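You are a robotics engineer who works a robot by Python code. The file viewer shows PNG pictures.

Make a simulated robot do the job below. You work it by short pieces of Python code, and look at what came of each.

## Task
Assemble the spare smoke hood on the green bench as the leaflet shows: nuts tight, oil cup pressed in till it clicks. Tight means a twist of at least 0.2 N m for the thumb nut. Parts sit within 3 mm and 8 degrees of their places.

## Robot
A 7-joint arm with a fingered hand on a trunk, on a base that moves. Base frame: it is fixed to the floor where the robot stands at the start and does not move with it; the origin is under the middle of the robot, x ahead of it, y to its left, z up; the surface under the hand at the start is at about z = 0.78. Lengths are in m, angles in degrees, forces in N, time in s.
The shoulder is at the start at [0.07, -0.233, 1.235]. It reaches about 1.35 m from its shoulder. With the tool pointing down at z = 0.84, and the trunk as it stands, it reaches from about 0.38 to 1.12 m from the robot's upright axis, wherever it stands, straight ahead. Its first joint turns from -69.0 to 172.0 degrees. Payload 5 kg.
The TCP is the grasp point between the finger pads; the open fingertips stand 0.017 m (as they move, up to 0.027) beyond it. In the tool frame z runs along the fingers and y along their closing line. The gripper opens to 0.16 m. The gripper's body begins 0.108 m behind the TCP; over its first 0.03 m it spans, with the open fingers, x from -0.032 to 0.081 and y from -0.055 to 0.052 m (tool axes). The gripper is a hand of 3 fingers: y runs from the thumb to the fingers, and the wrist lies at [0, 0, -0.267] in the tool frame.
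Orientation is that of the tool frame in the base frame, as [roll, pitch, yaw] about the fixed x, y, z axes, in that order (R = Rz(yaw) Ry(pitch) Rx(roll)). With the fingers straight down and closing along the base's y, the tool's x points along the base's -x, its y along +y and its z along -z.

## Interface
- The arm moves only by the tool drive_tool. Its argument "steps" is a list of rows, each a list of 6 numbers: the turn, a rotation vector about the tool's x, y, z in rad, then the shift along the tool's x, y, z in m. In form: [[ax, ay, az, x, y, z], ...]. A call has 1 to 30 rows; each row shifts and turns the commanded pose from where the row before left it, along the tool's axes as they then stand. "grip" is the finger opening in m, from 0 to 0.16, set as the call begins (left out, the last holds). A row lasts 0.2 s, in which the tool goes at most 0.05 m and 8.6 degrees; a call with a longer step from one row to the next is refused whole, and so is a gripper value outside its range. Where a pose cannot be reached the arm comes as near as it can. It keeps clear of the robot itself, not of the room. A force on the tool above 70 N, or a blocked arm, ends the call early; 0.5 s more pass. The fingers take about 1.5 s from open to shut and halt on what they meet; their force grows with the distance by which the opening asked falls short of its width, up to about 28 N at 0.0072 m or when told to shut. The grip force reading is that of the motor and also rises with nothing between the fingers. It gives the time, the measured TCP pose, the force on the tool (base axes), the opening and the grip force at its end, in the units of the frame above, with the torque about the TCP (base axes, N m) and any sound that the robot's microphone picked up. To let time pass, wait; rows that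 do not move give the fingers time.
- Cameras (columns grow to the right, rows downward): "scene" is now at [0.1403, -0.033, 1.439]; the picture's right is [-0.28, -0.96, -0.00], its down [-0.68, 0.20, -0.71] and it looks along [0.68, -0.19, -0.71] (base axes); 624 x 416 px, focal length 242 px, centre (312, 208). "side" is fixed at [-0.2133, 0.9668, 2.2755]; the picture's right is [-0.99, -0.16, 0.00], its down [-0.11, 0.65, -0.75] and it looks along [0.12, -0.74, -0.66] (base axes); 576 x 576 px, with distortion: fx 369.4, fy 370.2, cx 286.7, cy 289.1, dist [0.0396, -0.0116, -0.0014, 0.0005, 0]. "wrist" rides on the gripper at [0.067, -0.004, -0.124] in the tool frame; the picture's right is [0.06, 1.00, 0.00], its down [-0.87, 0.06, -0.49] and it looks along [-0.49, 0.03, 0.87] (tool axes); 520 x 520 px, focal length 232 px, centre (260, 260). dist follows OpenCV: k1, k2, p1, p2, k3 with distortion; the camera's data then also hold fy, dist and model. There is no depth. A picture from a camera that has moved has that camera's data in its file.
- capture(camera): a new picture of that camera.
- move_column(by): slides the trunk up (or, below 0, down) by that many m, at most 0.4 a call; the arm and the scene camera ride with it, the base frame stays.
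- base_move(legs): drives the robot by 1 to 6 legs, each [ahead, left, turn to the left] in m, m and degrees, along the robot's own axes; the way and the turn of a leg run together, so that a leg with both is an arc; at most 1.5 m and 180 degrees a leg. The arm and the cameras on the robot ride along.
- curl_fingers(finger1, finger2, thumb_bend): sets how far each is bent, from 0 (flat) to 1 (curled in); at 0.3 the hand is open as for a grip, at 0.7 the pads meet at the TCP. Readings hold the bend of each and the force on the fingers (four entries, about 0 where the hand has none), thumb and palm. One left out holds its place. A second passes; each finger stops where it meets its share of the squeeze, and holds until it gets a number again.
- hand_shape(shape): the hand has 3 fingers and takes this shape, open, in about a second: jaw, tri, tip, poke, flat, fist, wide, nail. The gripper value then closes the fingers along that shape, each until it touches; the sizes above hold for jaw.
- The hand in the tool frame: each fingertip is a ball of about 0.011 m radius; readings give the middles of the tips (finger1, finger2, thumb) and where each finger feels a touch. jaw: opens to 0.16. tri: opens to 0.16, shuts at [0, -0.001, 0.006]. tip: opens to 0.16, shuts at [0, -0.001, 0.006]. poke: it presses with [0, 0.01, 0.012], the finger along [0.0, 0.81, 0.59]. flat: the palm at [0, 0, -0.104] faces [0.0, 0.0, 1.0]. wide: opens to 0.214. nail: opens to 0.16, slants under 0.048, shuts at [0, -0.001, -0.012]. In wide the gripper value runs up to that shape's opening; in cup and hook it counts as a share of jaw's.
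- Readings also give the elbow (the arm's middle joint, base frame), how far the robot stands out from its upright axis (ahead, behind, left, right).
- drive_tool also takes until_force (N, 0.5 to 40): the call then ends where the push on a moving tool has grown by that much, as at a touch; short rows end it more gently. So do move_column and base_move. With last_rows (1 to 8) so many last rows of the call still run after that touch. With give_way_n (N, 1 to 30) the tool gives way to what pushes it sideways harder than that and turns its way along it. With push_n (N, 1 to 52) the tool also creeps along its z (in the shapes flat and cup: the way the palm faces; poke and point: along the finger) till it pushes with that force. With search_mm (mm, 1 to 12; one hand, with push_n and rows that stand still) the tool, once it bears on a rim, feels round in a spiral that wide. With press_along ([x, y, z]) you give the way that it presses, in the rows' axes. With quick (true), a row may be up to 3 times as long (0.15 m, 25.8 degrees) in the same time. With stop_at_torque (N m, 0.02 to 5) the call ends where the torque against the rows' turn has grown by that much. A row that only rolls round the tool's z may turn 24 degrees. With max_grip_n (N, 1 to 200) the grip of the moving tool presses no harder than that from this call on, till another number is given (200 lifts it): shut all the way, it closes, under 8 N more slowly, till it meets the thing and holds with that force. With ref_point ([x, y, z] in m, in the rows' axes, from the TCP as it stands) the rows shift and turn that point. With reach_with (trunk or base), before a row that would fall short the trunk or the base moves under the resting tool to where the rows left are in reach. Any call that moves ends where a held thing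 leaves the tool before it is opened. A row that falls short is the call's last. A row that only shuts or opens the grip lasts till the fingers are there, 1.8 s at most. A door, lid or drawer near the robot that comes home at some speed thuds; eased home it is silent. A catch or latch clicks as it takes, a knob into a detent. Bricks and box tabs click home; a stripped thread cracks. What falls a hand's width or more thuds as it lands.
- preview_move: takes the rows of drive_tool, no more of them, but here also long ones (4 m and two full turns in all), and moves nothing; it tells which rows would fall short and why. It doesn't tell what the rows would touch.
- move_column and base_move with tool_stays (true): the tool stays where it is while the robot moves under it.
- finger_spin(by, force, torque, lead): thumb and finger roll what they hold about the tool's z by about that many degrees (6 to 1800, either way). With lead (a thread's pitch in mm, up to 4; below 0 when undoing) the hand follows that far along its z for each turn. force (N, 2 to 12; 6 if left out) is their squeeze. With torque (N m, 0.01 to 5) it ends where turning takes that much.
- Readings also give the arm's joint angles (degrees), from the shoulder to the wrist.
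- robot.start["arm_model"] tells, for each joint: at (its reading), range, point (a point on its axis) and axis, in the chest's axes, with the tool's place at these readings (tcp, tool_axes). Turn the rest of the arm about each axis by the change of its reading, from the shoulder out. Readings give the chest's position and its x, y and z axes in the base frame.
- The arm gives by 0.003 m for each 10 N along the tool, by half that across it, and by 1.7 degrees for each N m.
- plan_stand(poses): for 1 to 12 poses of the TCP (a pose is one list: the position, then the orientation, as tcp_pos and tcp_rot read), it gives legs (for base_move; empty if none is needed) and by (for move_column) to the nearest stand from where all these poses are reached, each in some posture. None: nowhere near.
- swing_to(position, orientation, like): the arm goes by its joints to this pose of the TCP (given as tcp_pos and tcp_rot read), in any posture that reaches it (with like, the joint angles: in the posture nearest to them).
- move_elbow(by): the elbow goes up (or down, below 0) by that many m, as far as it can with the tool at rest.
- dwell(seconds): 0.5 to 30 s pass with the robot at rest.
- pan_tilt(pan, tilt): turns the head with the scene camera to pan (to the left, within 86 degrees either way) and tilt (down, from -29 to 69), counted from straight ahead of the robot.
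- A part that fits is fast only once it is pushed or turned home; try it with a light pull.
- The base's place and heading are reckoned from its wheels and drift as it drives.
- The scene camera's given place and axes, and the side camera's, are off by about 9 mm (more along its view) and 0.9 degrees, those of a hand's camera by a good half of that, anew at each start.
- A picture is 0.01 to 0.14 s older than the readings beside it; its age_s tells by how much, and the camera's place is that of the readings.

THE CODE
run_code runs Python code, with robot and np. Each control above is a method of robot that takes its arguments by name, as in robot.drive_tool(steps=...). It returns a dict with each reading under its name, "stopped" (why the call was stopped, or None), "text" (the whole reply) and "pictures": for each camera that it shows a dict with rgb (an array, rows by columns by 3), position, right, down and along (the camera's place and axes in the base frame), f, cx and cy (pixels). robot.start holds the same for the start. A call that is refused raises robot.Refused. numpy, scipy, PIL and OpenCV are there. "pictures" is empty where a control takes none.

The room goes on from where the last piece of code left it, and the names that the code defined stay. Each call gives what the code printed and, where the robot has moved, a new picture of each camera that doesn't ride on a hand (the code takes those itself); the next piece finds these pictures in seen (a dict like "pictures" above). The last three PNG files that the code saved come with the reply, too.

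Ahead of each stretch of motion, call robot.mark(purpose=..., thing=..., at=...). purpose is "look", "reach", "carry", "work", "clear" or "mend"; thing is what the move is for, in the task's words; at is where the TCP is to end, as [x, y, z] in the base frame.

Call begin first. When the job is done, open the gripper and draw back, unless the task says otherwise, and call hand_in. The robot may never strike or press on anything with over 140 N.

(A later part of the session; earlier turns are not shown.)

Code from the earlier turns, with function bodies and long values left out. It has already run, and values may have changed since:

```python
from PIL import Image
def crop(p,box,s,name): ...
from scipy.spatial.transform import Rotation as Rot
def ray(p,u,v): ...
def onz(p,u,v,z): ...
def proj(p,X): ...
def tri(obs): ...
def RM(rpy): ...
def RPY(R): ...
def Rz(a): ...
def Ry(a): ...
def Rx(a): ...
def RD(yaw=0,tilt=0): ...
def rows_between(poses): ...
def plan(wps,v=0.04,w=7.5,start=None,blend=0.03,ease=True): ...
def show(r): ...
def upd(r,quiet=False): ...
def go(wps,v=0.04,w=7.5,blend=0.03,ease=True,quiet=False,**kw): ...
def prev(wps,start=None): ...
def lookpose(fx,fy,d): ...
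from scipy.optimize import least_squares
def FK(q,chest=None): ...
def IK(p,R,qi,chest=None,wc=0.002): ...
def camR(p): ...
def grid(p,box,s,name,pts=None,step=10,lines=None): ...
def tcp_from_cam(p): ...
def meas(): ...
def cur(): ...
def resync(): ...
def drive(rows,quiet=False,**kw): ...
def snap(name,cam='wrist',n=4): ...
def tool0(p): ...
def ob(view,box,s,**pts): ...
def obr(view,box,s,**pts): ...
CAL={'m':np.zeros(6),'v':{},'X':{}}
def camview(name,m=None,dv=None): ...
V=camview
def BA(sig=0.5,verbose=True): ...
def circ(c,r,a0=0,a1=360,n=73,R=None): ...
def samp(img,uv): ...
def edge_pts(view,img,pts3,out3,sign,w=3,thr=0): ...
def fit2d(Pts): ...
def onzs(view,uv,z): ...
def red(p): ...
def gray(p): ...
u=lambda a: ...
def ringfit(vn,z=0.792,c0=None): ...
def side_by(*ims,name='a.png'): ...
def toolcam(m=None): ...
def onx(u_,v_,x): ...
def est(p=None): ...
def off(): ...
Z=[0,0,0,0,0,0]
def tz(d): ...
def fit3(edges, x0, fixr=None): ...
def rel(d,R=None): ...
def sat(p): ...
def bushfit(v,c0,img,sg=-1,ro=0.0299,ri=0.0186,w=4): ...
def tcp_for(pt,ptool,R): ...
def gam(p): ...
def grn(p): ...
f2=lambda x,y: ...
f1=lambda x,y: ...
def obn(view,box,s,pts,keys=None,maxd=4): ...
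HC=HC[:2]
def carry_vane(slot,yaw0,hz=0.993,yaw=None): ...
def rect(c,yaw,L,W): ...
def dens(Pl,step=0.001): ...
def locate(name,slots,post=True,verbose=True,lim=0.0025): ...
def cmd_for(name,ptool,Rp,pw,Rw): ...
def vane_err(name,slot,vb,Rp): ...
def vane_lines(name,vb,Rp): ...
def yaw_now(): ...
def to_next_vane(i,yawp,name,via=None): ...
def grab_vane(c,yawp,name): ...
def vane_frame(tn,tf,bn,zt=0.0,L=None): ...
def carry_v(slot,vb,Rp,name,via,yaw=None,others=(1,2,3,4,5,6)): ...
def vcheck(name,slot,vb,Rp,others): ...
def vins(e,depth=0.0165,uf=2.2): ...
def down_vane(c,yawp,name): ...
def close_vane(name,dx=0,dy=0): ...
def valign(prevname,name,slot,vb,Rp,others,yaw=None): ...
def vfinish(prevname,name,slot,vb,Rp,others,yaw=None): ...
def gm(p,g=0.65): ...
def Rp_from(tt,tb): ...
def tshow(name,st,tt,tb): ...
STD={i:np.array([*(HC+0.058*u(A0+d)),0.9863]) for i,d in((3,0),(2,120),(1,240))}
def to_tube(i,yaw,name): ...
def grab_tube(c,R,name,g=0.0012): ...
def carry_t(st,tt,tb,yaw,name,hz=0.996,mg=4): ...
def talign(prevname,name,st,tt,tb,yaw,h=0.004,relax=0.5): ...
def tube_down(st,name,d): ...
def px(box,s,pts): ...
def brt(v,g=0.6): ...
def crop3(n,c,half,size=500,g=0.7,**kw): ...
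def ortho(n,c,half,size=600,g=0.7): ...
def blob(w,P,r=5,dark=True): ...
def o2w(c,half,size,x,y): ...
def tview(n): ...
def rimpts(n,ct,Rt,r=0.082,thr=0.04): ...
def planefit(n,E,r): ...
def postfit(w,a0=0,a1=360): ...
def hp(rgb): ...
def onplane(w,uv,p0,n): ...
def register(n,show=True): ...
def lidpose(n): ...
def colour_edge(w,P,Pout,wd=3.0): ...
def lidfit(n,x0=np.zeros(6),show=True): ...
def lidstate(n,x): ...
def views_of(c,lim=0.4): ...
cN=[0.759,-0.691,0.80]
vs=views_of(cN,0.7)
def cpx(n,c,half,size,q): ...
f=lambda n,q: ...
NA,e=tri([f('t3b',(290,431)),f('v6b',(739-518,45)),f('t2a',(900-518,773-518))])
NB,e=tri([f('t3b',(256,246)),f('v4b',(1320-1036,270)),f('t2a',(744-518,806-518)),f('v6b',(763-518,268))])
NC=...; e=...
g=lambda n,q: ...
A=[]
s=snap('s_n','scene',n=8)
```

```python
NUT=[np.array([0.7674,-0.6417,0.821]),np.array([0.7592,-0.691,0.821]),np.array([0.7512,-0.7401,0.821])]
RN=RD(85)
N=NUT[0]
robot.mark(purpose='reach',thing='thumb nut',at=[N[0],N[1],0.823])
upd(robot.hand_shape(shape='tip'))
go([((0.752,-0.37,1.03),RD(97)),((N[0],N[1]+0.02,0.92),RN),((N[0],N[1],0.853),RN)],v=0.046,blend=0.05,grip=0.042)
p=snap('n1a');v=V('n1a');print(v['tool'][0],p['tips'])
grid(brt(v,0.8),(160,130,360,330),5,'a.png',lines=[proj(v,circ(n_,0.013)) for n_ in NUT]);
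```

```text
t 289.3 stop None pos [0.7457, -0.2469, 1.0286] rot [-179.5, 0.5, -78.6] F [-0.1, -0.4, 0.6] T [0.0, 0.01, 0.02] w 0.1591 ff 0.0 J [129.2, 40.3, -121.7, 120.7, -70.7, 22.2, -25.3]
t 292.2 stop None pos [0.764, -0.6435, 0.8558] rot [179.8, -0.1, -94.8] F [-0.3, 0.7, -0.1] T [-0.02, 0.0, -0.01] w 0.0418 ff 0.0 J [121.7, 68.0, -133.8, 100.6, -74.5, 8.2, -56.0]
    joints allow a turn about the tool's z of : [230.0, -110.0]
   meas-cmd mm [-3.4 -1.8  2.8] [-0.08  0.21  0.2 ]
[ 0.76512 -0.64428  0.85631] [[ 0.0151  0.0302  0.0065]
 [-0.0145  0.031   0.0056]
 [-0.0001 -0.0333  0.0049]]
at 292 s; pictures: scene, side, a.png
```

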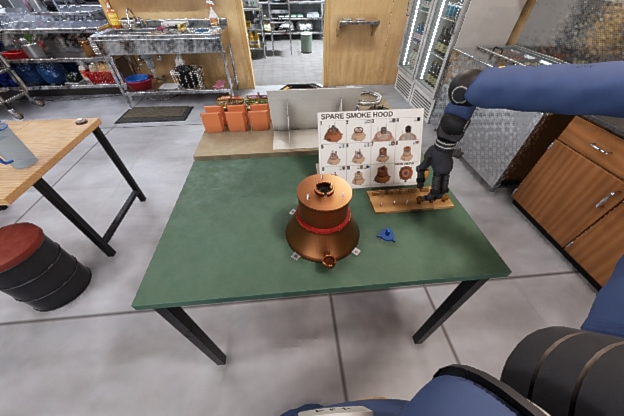

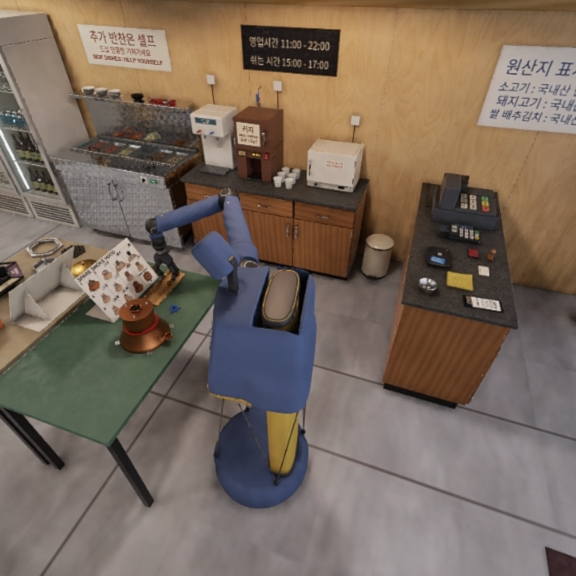

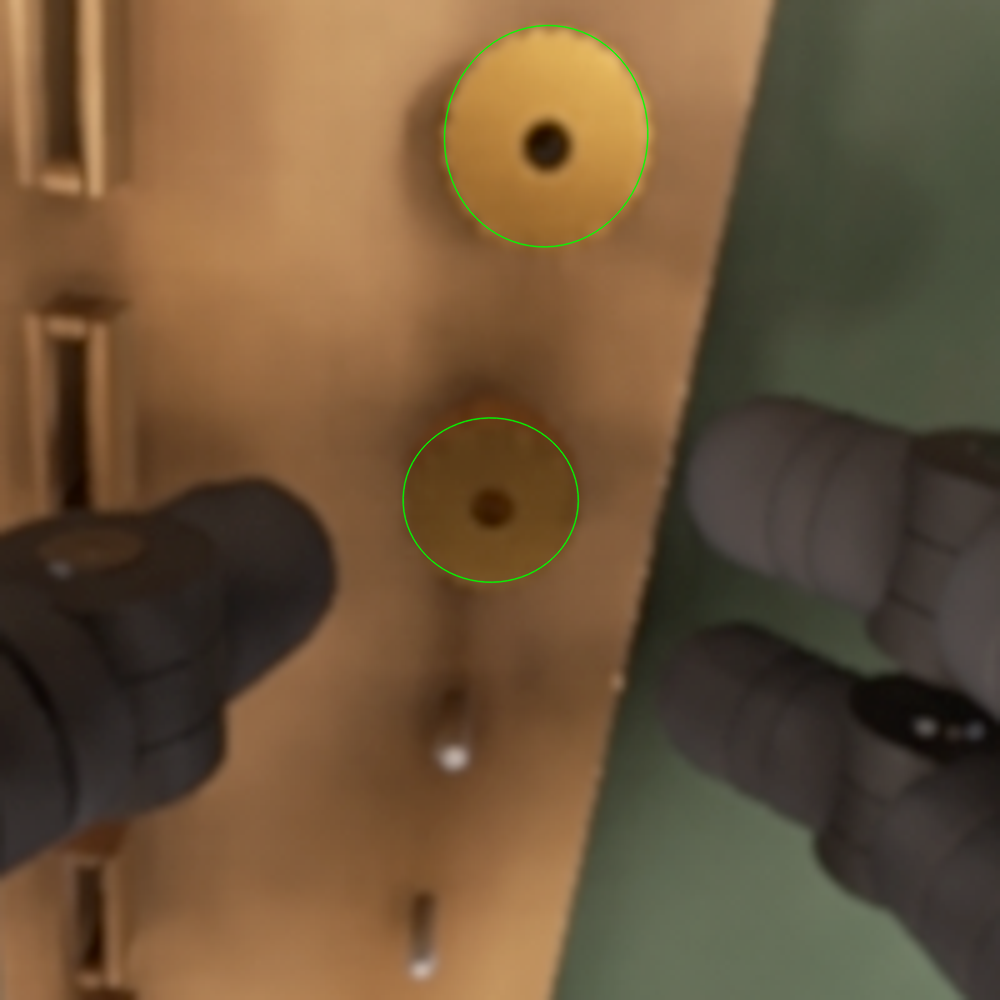

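```python
def bore(n,P,r=6):
    w=V(n);b=blob(w,P,r);return onz(w,*b,P[2])
def nut_down(k,na,nb):
    v=V(na);Nn=bore(na,NUT[k],7);print('nut',Nn)
    o=v['tool'][0]-cur()[0];R=cur()[1]
    t=np.array([Nn[0],Nn[1],0.8225])-R@np.array([0,0.002,0])-o*0.6
    go([((t[0],t[1],0.838),None),(t,None)],v=0.014,blend=0.006,grip=0.034)
    p=snap(nb);v=V(nb);Nn=bore(nb,Nn,8);t,R=v['tool'];print('tcp',t,'nut in tool',((Nn-t)@R*1000).round(2),p['tips'])
    grid(brt(v,0.7),(190,180,330,320),7,'a.png',lines=[proj(v,circ(Nn,0.013))]);return (Nn-t)@R
nt=nut_down(0,'n1a','n1b')
```

```text
nut [ 0.76724 -0.64063  0.821  ]
t 293.4 stop None pos [0.7695, -0.6413, 0.8216] rot [179.8, -0.2, -94.8] F [-1.0, -0.5, -0.3] T [-0.03, 0.06, 0.0] w 0.0332 ff 0.1 J [117.3, 67.5, -132.4, 99.6, -71.9, 6.6, -55.9]
    joints allow a turn about the tool's z of : [230.0, -110.0]
   meas-cmd mm [-1.1 -2.   1.1] [-0.18  0.22  0.2 ]
tcp [ 0.77    -0.64187  0.82159] nut in tool [-0.52  3.39  0.6 ] [[ 0.0147  0.0266  0.006 ]
 [-0.0155  0.0275  0.0064]
 [ 0.0001 -0.028   0.005 ]]
at 293 s; pictures: scene, side, a.png
```

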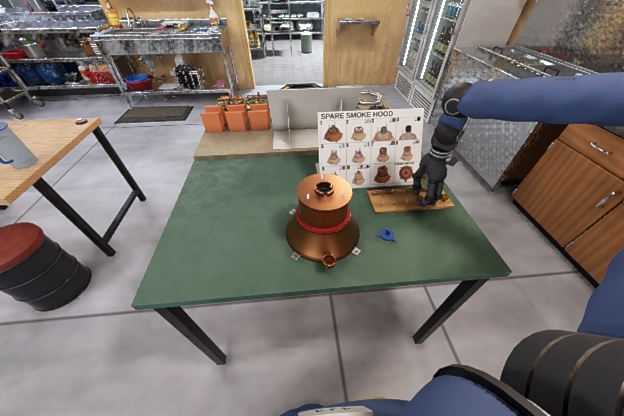

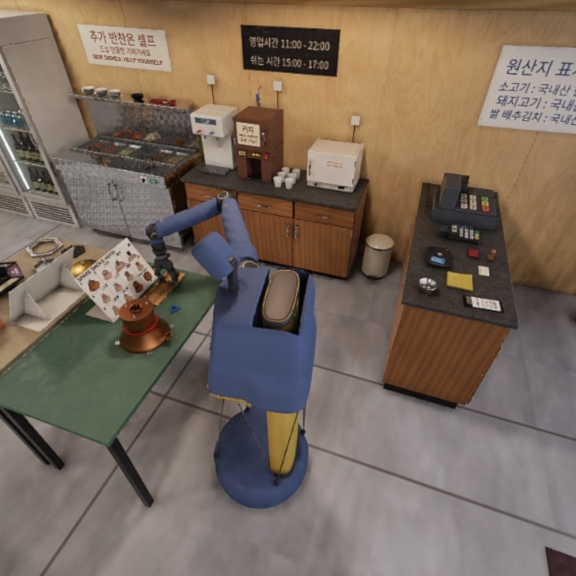

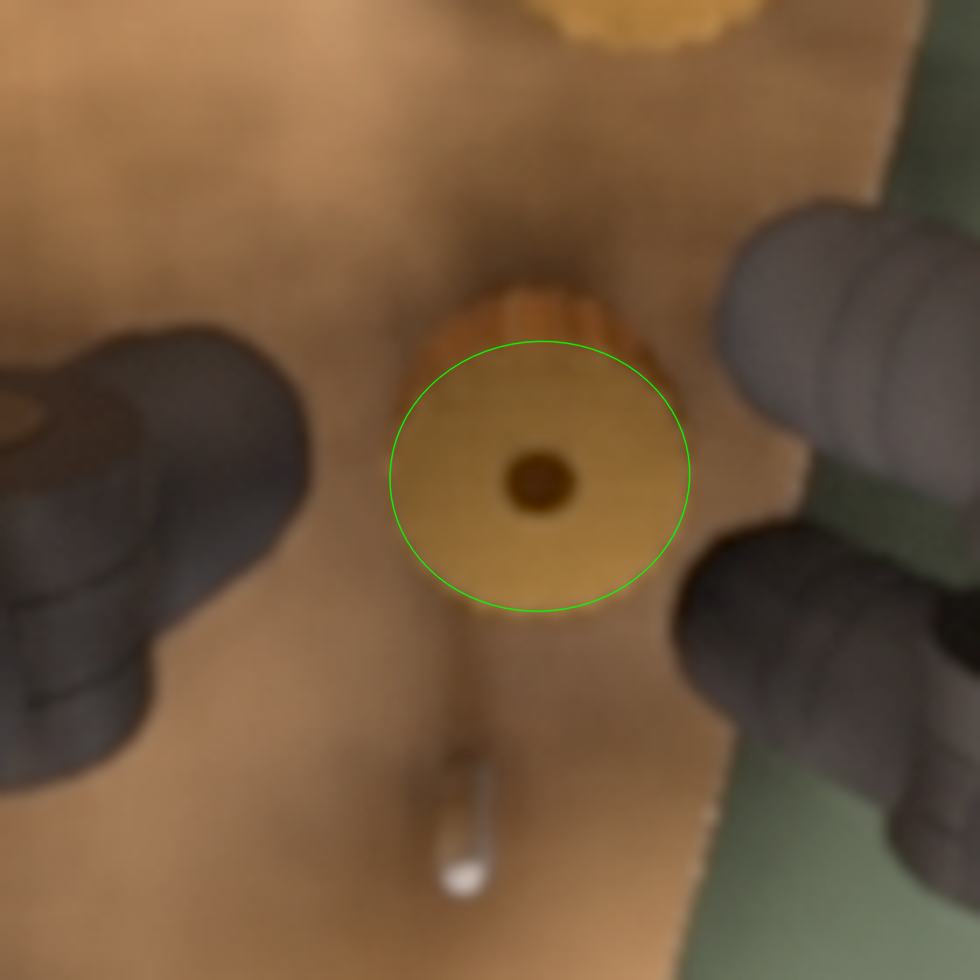

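```python
def nut_grab(nt,name):
    r=drive([[0,0,0,float(np.clip(nt[0]+0.0002,-.003,.003)),float(np.clip(nt[1]-0.0025,-.003,.003)),float(np.clip(nt[2]-0.0012,-.002,.002))],Z,Z,Z,Z],grip=0.008,max_grip_n=10)
    if r['finger_force']<6: r=drive([Z,Z,Z])
    print(r['fingertips'],r['finger forces'],r.get('touch'))
    snap(name+'0')
    if r['grip_width']>0.014 and r['finger_force']>5:
        robot.mark(purpose='carry',thing='thumb nut',at=CARRY_AT)
        r=go([rel([0,0,0.034])],v=0.012)
        print(r['fingertips'],r['finger forces'],r.get('touch'))
    p=snap(name,n=6)
    side_by(grid(brt(V(name+'0'),0.7),(200,190,320,310),6,None),grid(brt(V(name),0.7),(200,190,320,310),6,None))
CARRY_AT=[*STD[1][:2],1.012]
nut_grab(nt,'n1c')
```

```text
t 294.5 stop None pos [0.7693, -0.6398, 0.8215] rot [179.9, -0.1, -94.8] F [0.0, 0.3, 0.2] T [-0.01, -0.03, -0.03] w 0.0182 ff 6.9 J [117.3, 67.6, -132.4, 99.8, -71.9, 6.6, -55.8]
    mean force : [-0.18, 0.14, 0.27]
    touch : [[0.0098, 0.0127, 0.0062], [-0.0093, 0.0099, 0.0069], [0.0015, -0.0101, 0.0036]]
    joints allow a turn about the tool's z of : [230.0, -110.0]
   meas-cmd mm [-0.4 -0.9  0.4] [-0.09  0.11  0.2 ]
[[0.015, 0.019, 0.0063], [-0.0145, 0.0168, 0.0066], [-0.0005, -0.0189, 0.0033]] [3.3, 2.2, 0.0, 0.0, 5.4, 0.0] [[0.0098, 0.0127, 0.0062], [-0.0093, 0.0099, 0.0069], [0.0015, -0.0101, 0.0036]]
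t 295.9 stop None pos [0.77, -0.6393, 0.855] rot [179.9, -0.1, -94.8] F [-0.5, 0.0, 0.3] T [-0.05, 0.03, -0.01] w 0.0177 ff 10.2 J [119.7, 68.1, -130.9, 100.4, -75.5, 7.6, -55.8]
    touch : [[0.0097, 0.0127, 0.0067], [-0.009, 0.0108, 0.0055], [0.0034, -0.0101, 0.0045]]
    joints allow a turn about the tool's z of : [230.0, -110.0]
   meas-cmd mm [ 0.3 -0.4 -0.1] [-0.09  0.11  0.2 ]
[[0.015, 0.019, 0.0063], [-0.0145, 0.0168, 0.0066], [-0.0001, -0.0196, 0.0033]] [4.8, 3.1, 0.0, 0.1, 7.5, 0.0] [[0.0097, 0.0127, 0.0067], [-0.009, 0.0108, 0.0055], [0.0034, -0.0101, 0.0045]]
at 296 s; pictures: scene, side, a.png
```

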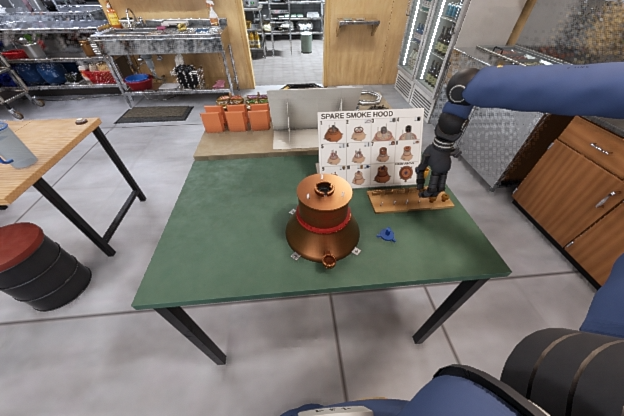

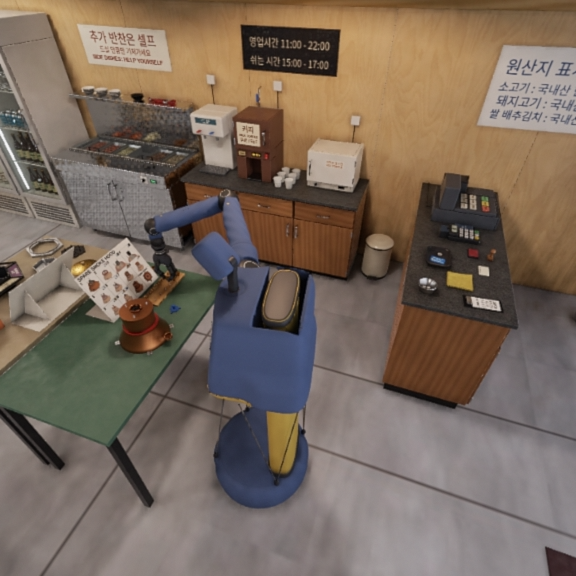

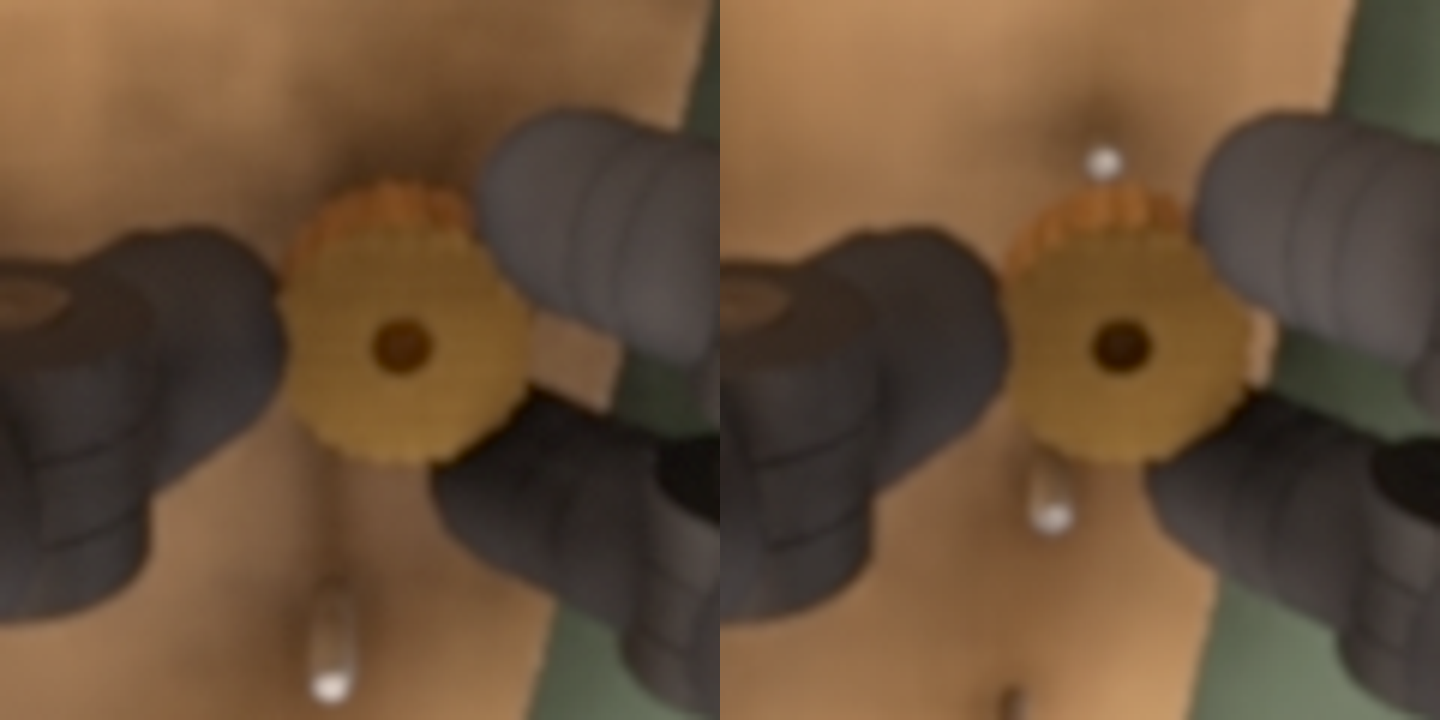

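```python
def nut_inhand(n0):
    v=V(n0);t,R=v['tool'];P=t+R@np.array([0,0.002,0.001]);P[2]=0.821
    P=bore(n0,P,8);top=(P-t)@R;ax=R.T@np.array([0,0,-1.]);return top,ax
top,ax=nut_inhand('n1c0');print(top,ax)
def nut_carry(k,top,ax,yaw,name,via):
    Rg=RD(yaw);bot=top+ax*0.027
    tg=STD[k]+[0,0,0.011]-Rg@bot
    y0=yaw_now();c=cur()[0]
    wps=[(p_,RD(y0+(yaw-y0)*f_)) for p_,f_ in via]+[(tg+[0,0,0.012],RD(yaw-3)),(tg,Rg)]
    r=go(wps,v=0.04,w=8.2,blend=0.035)
    print(r['fingertips'],r['finger forces'],r.get('touch'))
    p=snap(name,n=6);v=V(name);print(v['tool'][0])
    grid(brt(v,0.8),(110,40,410,340),3.4,'a.png',lines=[proj(v,circ([*HC,0.9712],0.0821))]+[proj(v,circ(STD[i],0.003)) for i in STD]);
print(yaw_now())
nut_carry(1,top,ax,228,'n1d',[((0.755,-0.57,0.95),0.28),((0.725,-0.42,1.04),0.66)])
```

```text
[0.00027 0.00322 0.00025] [-0.00287 -0.00104  1.     ]
85.00000000000001
t 300.1 stop None pos [0.7035, -0.2885, 1.0255] rot [-179.7, 0.3, 48.0] F [-0.4, 0.7, -0.1] T [0.03, 0.01, 0.0] w 0.0176 ff 10.5 J [131.5, 45.2, -123.8, 126.0, -72.0, 21.4, -152.5]
    touch : [[0.0093, 0.0132, 0.0059], [-0.0091, 0.0104, 0.0066], [0.0025, -0.0104, 0.0032]]
    joints allow a turn about the tool's z of : [320.0, -20.0]
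   meas-cmd mm [-0.6 -1.9  0.9] [-0.02  0.42 -0.  ]
[[0.015, 0.019, 0.0063], [-0.0145, 0.0168, 0.0066], [-0.0001, -0.0196, 0.0033]] [5.0, 2.9, 0.1, 0.1, 7.1, 0.0] [[0.0093, 0.0132, 0.0059], [-0.0091, 0.0104, 0.0066], [0.0025, -0.0104, 0.0032]]
[ 0.7032  -0.28803  1.02525]
at 300 s; pictures: scene, side, a.png
```

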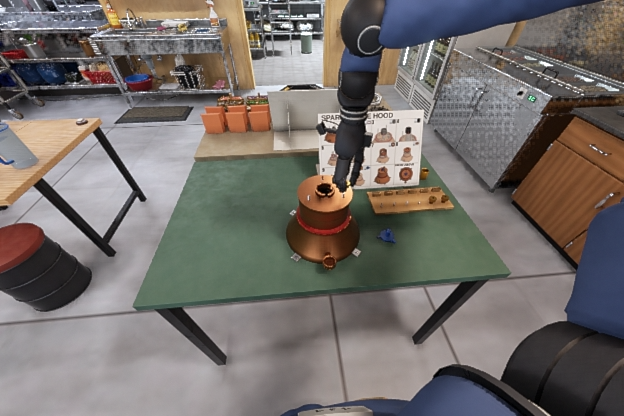

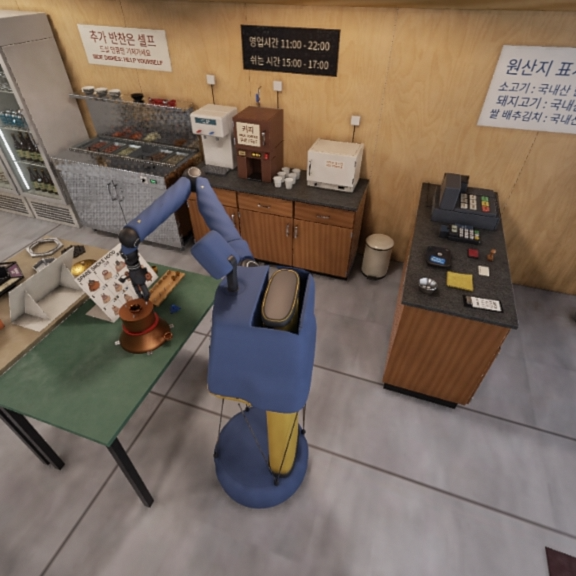

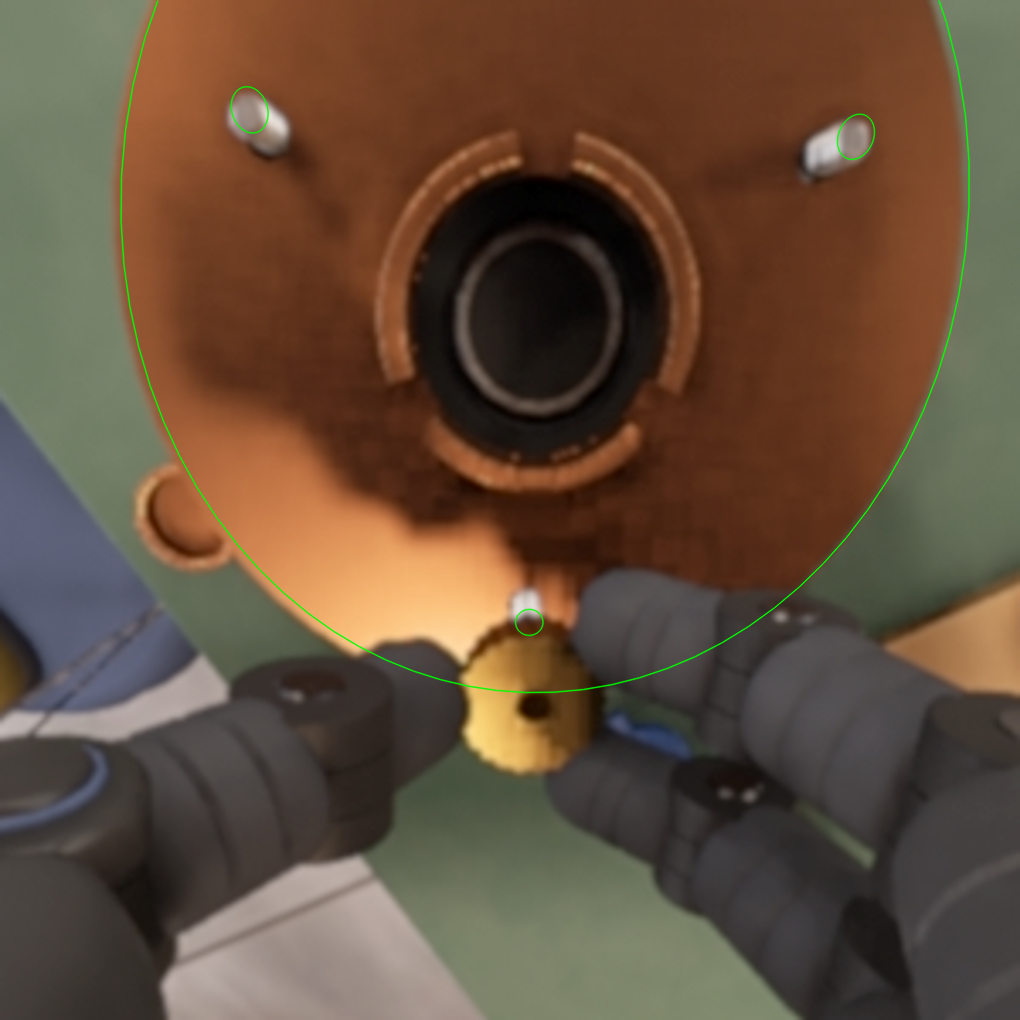

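```python
def rim_edges(w,c):
    E,con,ins=colour_edge(w,circ(c,0.0821,n=241),circ(c,0.085,n=241))
    a=w['rgb'].astype(float);uo=proj(w,circ(c,0.0846,n=241))
    inside=(uo[:,0]>3)&(uo[:,0]<517)&(uo[:,1]>3)&(uo[:,1]<517)
    out=np.stack([samp(a[...,k],np.clip(uo,1,518)) for k in range(3)],-1)
    ok=inside&(con>22)&(ins[:,0]>1.3*ins[:,1])&(ins[:,0]>55)&(out[:,1]>=out[:,0]*0.97)&(out.sum(1)>130)
    return E[ok]
w=V('ld9');xo,xi,_,_=postfit(w);E=rim_edges(w,np.array([*HC,0.9712]));xl,e=fit2d(onzs(w,E,0.9712));print(xo,xi,xl,e,len(E))
LIDC=np.array([*(HC+xl[:2]-(xo[:2]+xi[:2])/2),0.9712]);print(LIDC)
def lidloc(n,usepost=True):
    CAL['v'].pop(n,None)
    for it in range(2):
        w=V(n);E=rim_edges(w,LIDC)
        if usepost:
            try: xo,xi,Eo,Ei=postfit(w)
            except Exception: usepost=False
        def F(x):
            ww=camview(n,dv=np.r_[x,0,0,0]);r=[(np.linalg.norm(onzs(ww,E,LIDC[2])[:,:2]-LIDC[:2],axis=1)-0.0821)/0.0002,x/0.002]
            if usepost: r+=[(np.linalg.norm(onzs(ww,Eo,0.9655)[:,:2]-HC,axis=1)-0.0175)/0.0003,(np.linalg.norm(onzs(ww,Ei,0.9655)[:,:2]-HC,axis=1)-0.0146)/0.0003]
            return np.concatenate(r)
        s=least_squares(F,np.zeros(3),loss='soft_l1',x_scale=1e-3);CAL['v'][n]=np.r_[s.x,0,0,0]
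    print('lidloc',n,(s.x*1000).round(2),len(E),round(np.median(abs(s.fun)),2))
lidloc('n1d')
def nut_state(n,k,top,ax):
    v=V(n);t,R=v['tool'];b=t+R@(top+ax*0.027);print('nut bottom - stud top mm',((b-STD[k])*1000).round(2),'axis',(R@ax).round(4))
    tv=tview(n);Ra=Rot.align_vectors([ax],[[0,0,1]])[0].as_matrix()
    L=[proj(tv,circ(top,0.013,R=Ra)),proj(tv,circ(top,0.003,R=Ra)),proj(tv,circ(top+ax*0.014,0.013,-70,70,R=Ra))]
    A=grid(brt(v,0.6),(235,205,300,280),12,None,lines=L+[proj(v,circ(STD[k],0.003)),proj(v,circ([*STD[k][:2],0.9712],0.003))])
    B=grid(brt(v,0.6),(235,205,300,280),12,None)
    side_by(A,B);return b-STD[k]
d=nut_state('n1d',1,top,ax)
```

```text
[ 0.74393 -0.24432  0.0173 ] [ 0.7439  -0.24434  0.01454] [ 0.74343 -0.24401  0.08224] 9.555115801734848e-05 72
[ 0.74362 -0.24409  0.9712 ]
lidloc n1d [ 0.81  0.3  -0.77] 105 0.36
nut bottom - stud top mm [-0.28 -1.13 10.91] axis [-0.0112 -0.0019 -0.9999]
at 300 s; pictures: a.png
```

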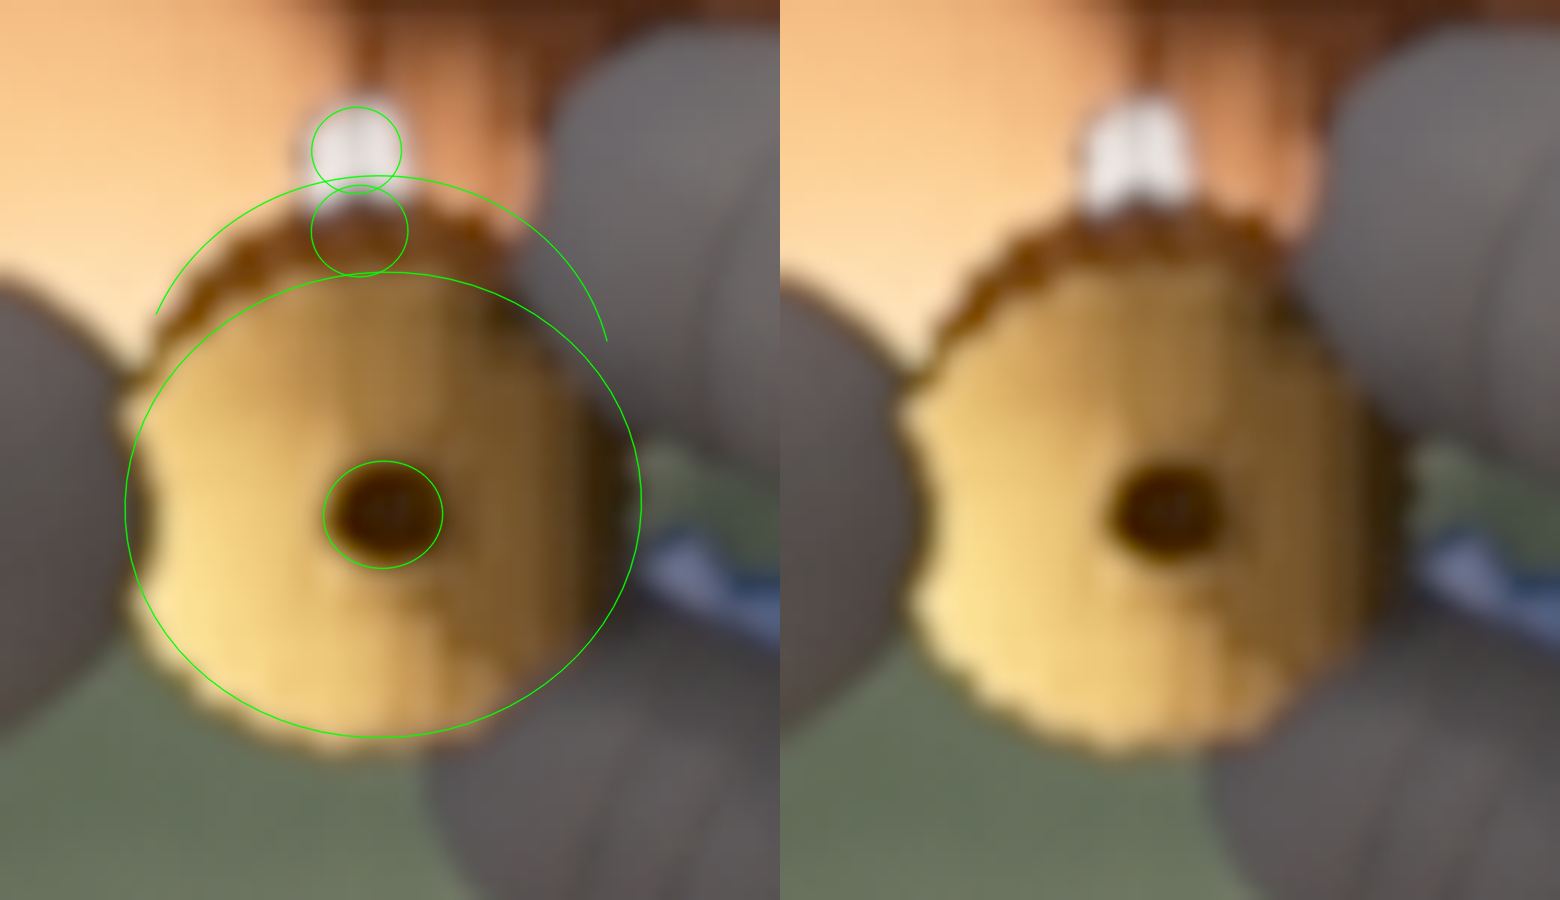

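```python
def nut_cmp(ns,top,ax):
    A=[]
    for n in ns:
        tv=tview(n);Ra=Rot.align_vectors([ax],[[0,0,1]])[0].as_matrix()
        L=[proj(tv,circ(top,0.0135,R=Ra)),proj(tv,circ(top,0.003,R=Ra)),proj(tv,circ(top+ax*0.014,0.0135,-70,70,R=Ra))]
        A.append(np.vstack([grid(brt(tv,0.7),(240,212,294,274),9.5,None,lines=L),grid(brt(tv,0.7),(240,212,294,274),9.5,None)]))
    side_by(*A)
nut_cmp(['n1c0','n1c','n1d'],top,ax)
```

```text
at 300 s; pictures: a.png
```

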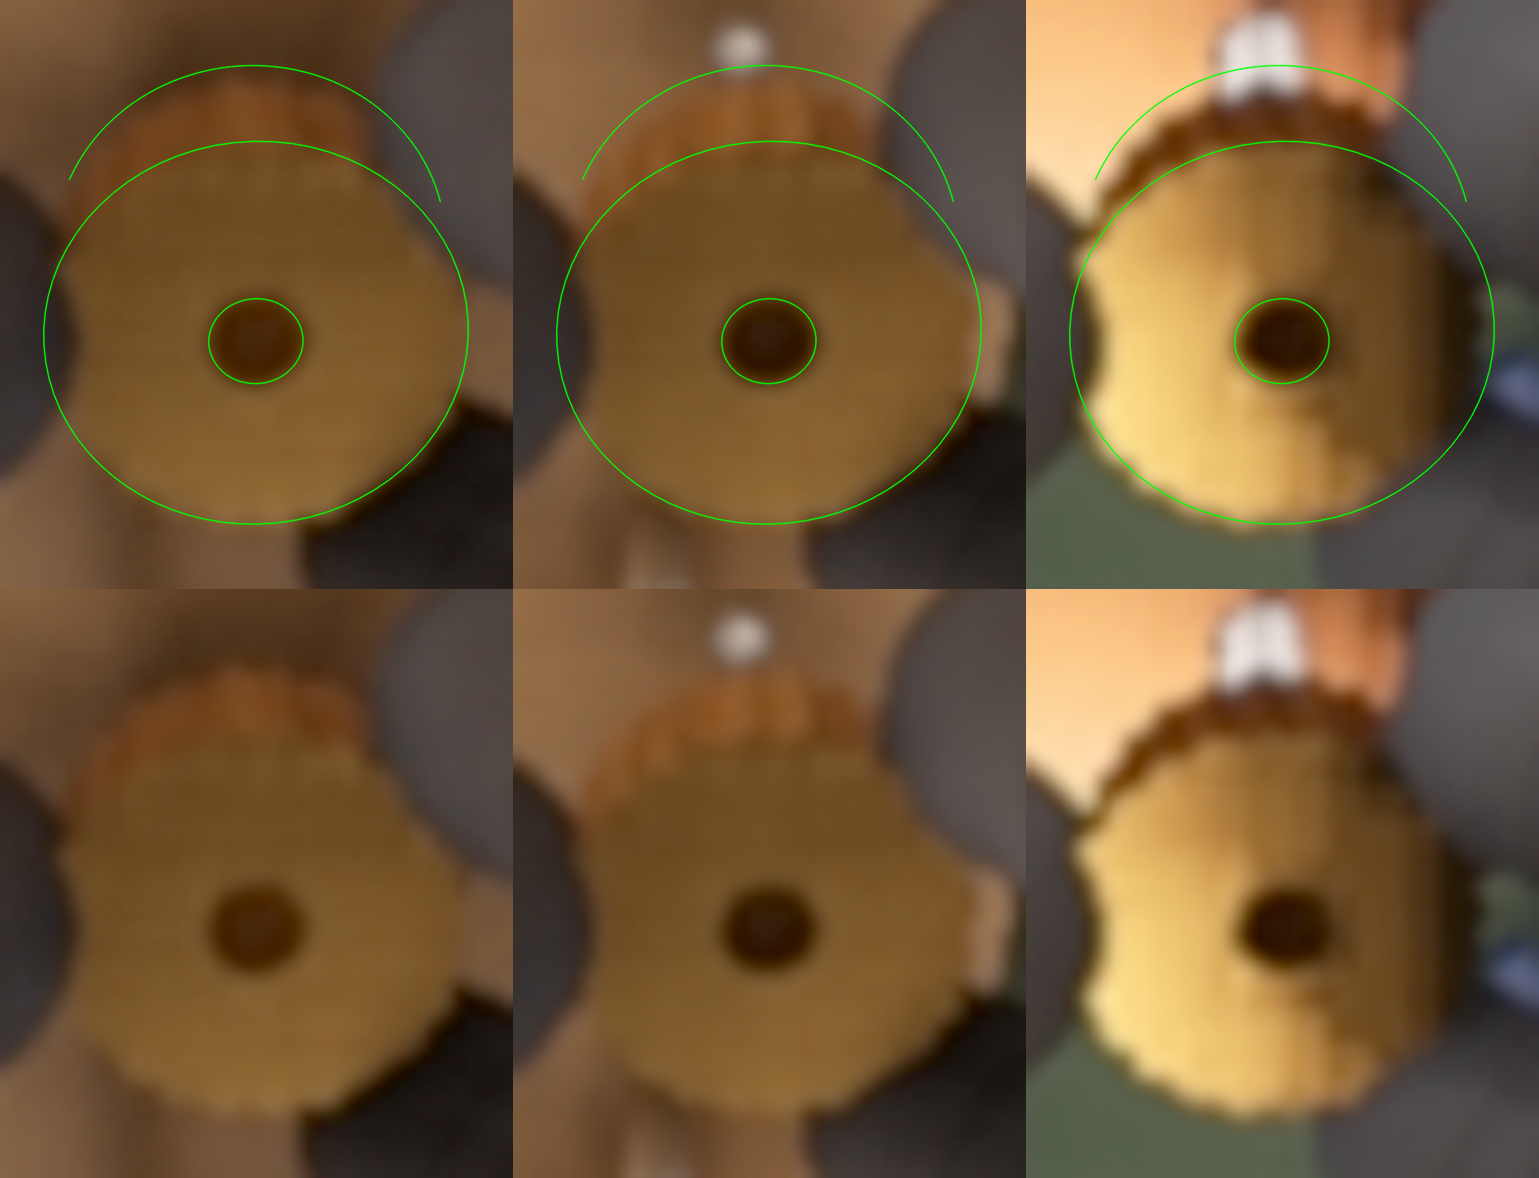

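```python
ax1=ax+np.array([-0.02,0,0]);ax1/=np.linalg.norm(ax1)
def nut_touch(n,k,top,ax,name,depth=0.012):
    v=V(n);t,R=v['tool'];d=t+R@(top+ax*0.027)-STD[k];c=cur()[0];print(d)
    p1=c-d+[0,0,0.003]
    r=go([(p1,None)],v=0.004,ease=False,quiet=True)
    r=go([(p1-[0,0,0.003+depth],None)],v=0.002,ease=False,until_force=2.0)
    print(r['fingertips'],r['finger forces'],r.get('touch'))
    snap(name,n=6);lidloc(name);return nut_state(name,k,top,ax)
d=nut_touch('n1d',1,top,ax1,'n1e')
```

```text
[-0.00064 -0.00153  0.01092]
t 302.5 stop stopped in row 5: the force on the tool changed by as much as was asked; the commanded pose now lies on the row's line, as far along as the tool got pos [0.7046, -0.2854, 1.0113] rot [179.9, 0.2, 47.9] F [0.5, -0.2, 0.4] T [0.02, -0.01, 0.02] w 0.0176 ff 10.1 J [130.6, 44.8, -124.5, 126.3, -70.8, 19.7, -151.9]
    touch : [[0.0092, 0.014, 0.0055], [-0.0095, 0.0107, 0.0057], [0.0036, -0.0098, 0.0036]]
    joints allow a turn about the tool's z of : [320.0, -20.0]
    stopped in row 5 : the force on the tool changed by as much as was asked; the commanded pose now lies on the row's line, as far along as the tool got
[[0.015, 0.019, 0.0063], [-0.0145, 0.0168, 0.0066], [-0.0001, -0.0196, 0.0033]] [5.2, 3.1, 0.0, 0.0, 7.3, 0.0] [[0.0092, 0.014, 0.0055], [-0.0095, 0.0107, 0.0057], [0.0036, -0.0098, 0.0036]]
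lidloc n1e [ 0.46  0.13 -0.38] 109 0.48
nut bottom - stud top mm [ 1.11  1.53 -2.2 ] axis [-0.0169 -0.0188 -0.9997]
at 302 s; pictures: scene, side, a.png
```

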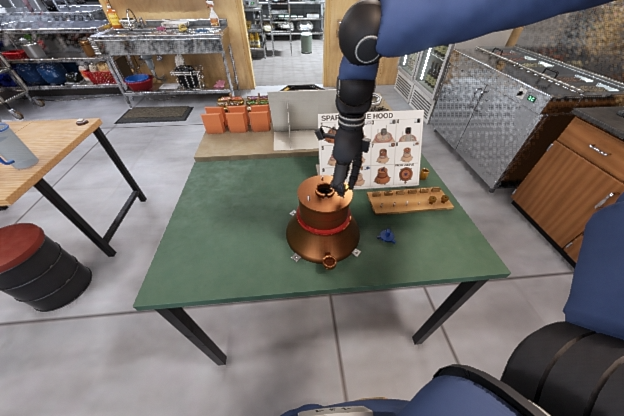

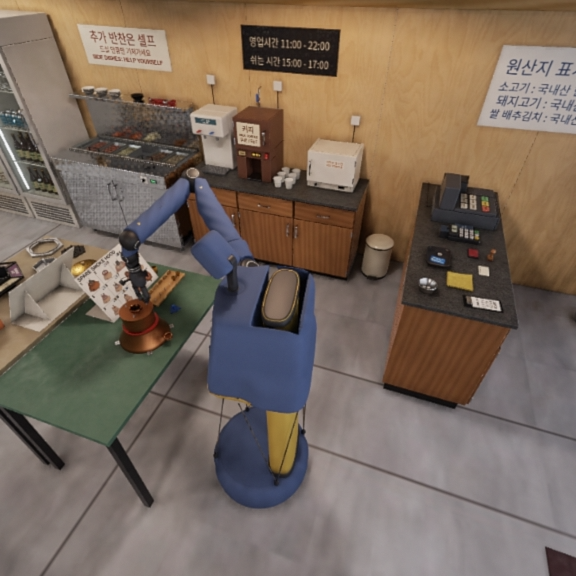

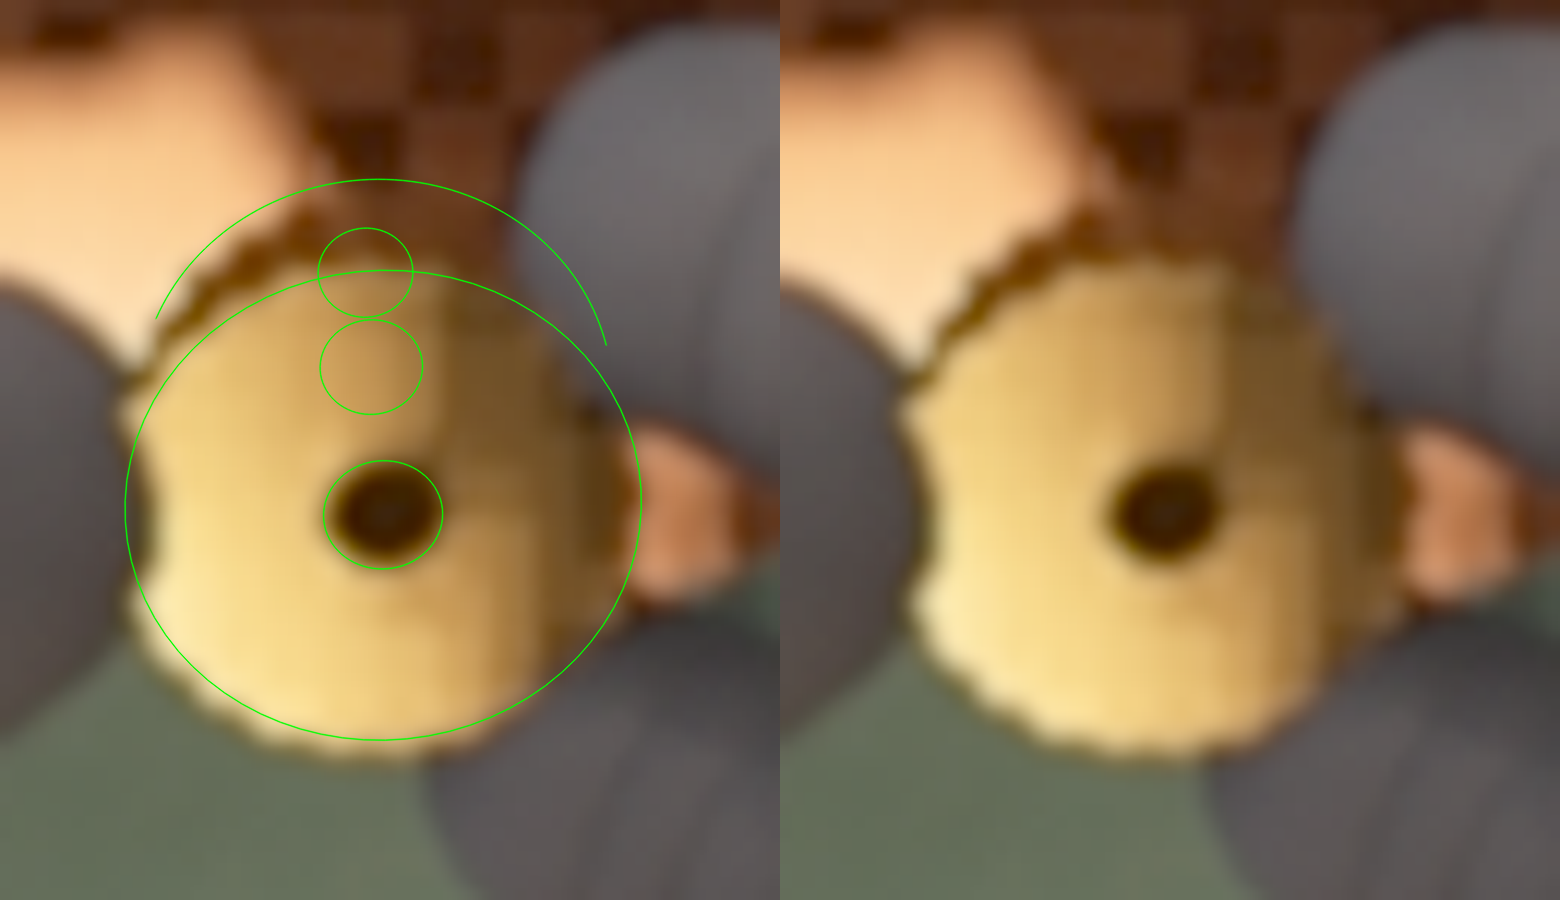

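```python
robot.mark(purpose='work',thing='thumb nut',at=[*STD[1][:2],0.999])
R=cur()[1];dd=R.T@np.array([-0.0012,-0.0016,0])
r=drive([[0,0,0,dd[0]/2,dd[1]/2,0]]*2+[Z]*3,push_n=2.5)
print(r['text'][-400:])
snap('n1f',n=6);lidloc('n1f');d=nut_state('n1f',1,top,ax1)
```

```text
t 303.8 stop None pos [0.7028, -0.2876, 1.0095] rot [179.9, 0.2, 47.9] F [0.9, -0.7, -0.9] T [-0.02, 0.01, 0.02] w 0.0176 ff 9.6 J [130.4, 45.0, -124.6, 126.4, -70.8, 19.5, -151.9]
    mean force : [0.27, -0.52, 0.14]
    touch : [[0.0086, 0.0125, 0.0059], [-0.0084, 0.0114, 0.0059], [0.0029, -0.0101, 0.0039]]
    joints allow a turn about the tool's z of : [320.0, -20.0]
, -70.8, 19.5, -151.9]
elbow: [0.4902, -0.6425, 1.4925]
joints allow a turn about the tool's z of: [320.0, -20.0]
trunk travel left (down, up): [-0.625, 0.315]
robot x, y, heading: [0.0931, -0.0289, -0.1]
stands out: [0.684, 0.28, 0.28, 0.711]
chest position: [0.0939, -0.0362, 1.2344]
chest axes: [[1.0, -0.0017, -0.0038], [0.0017, 1.0, 0.0044], [0.0038, -0.0044, 1.0]]
head pan, tilt: [-16.0, 44.9]
lidloc n1f [ 1.47  0.65 -0.76] 104 0.38
nut bottom - stud top mm [-0.18  0.05 -4.68] axis [-0.0172 -0.0193 -0.9997]
at 304 s; pictures: scene, side, a.png
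```

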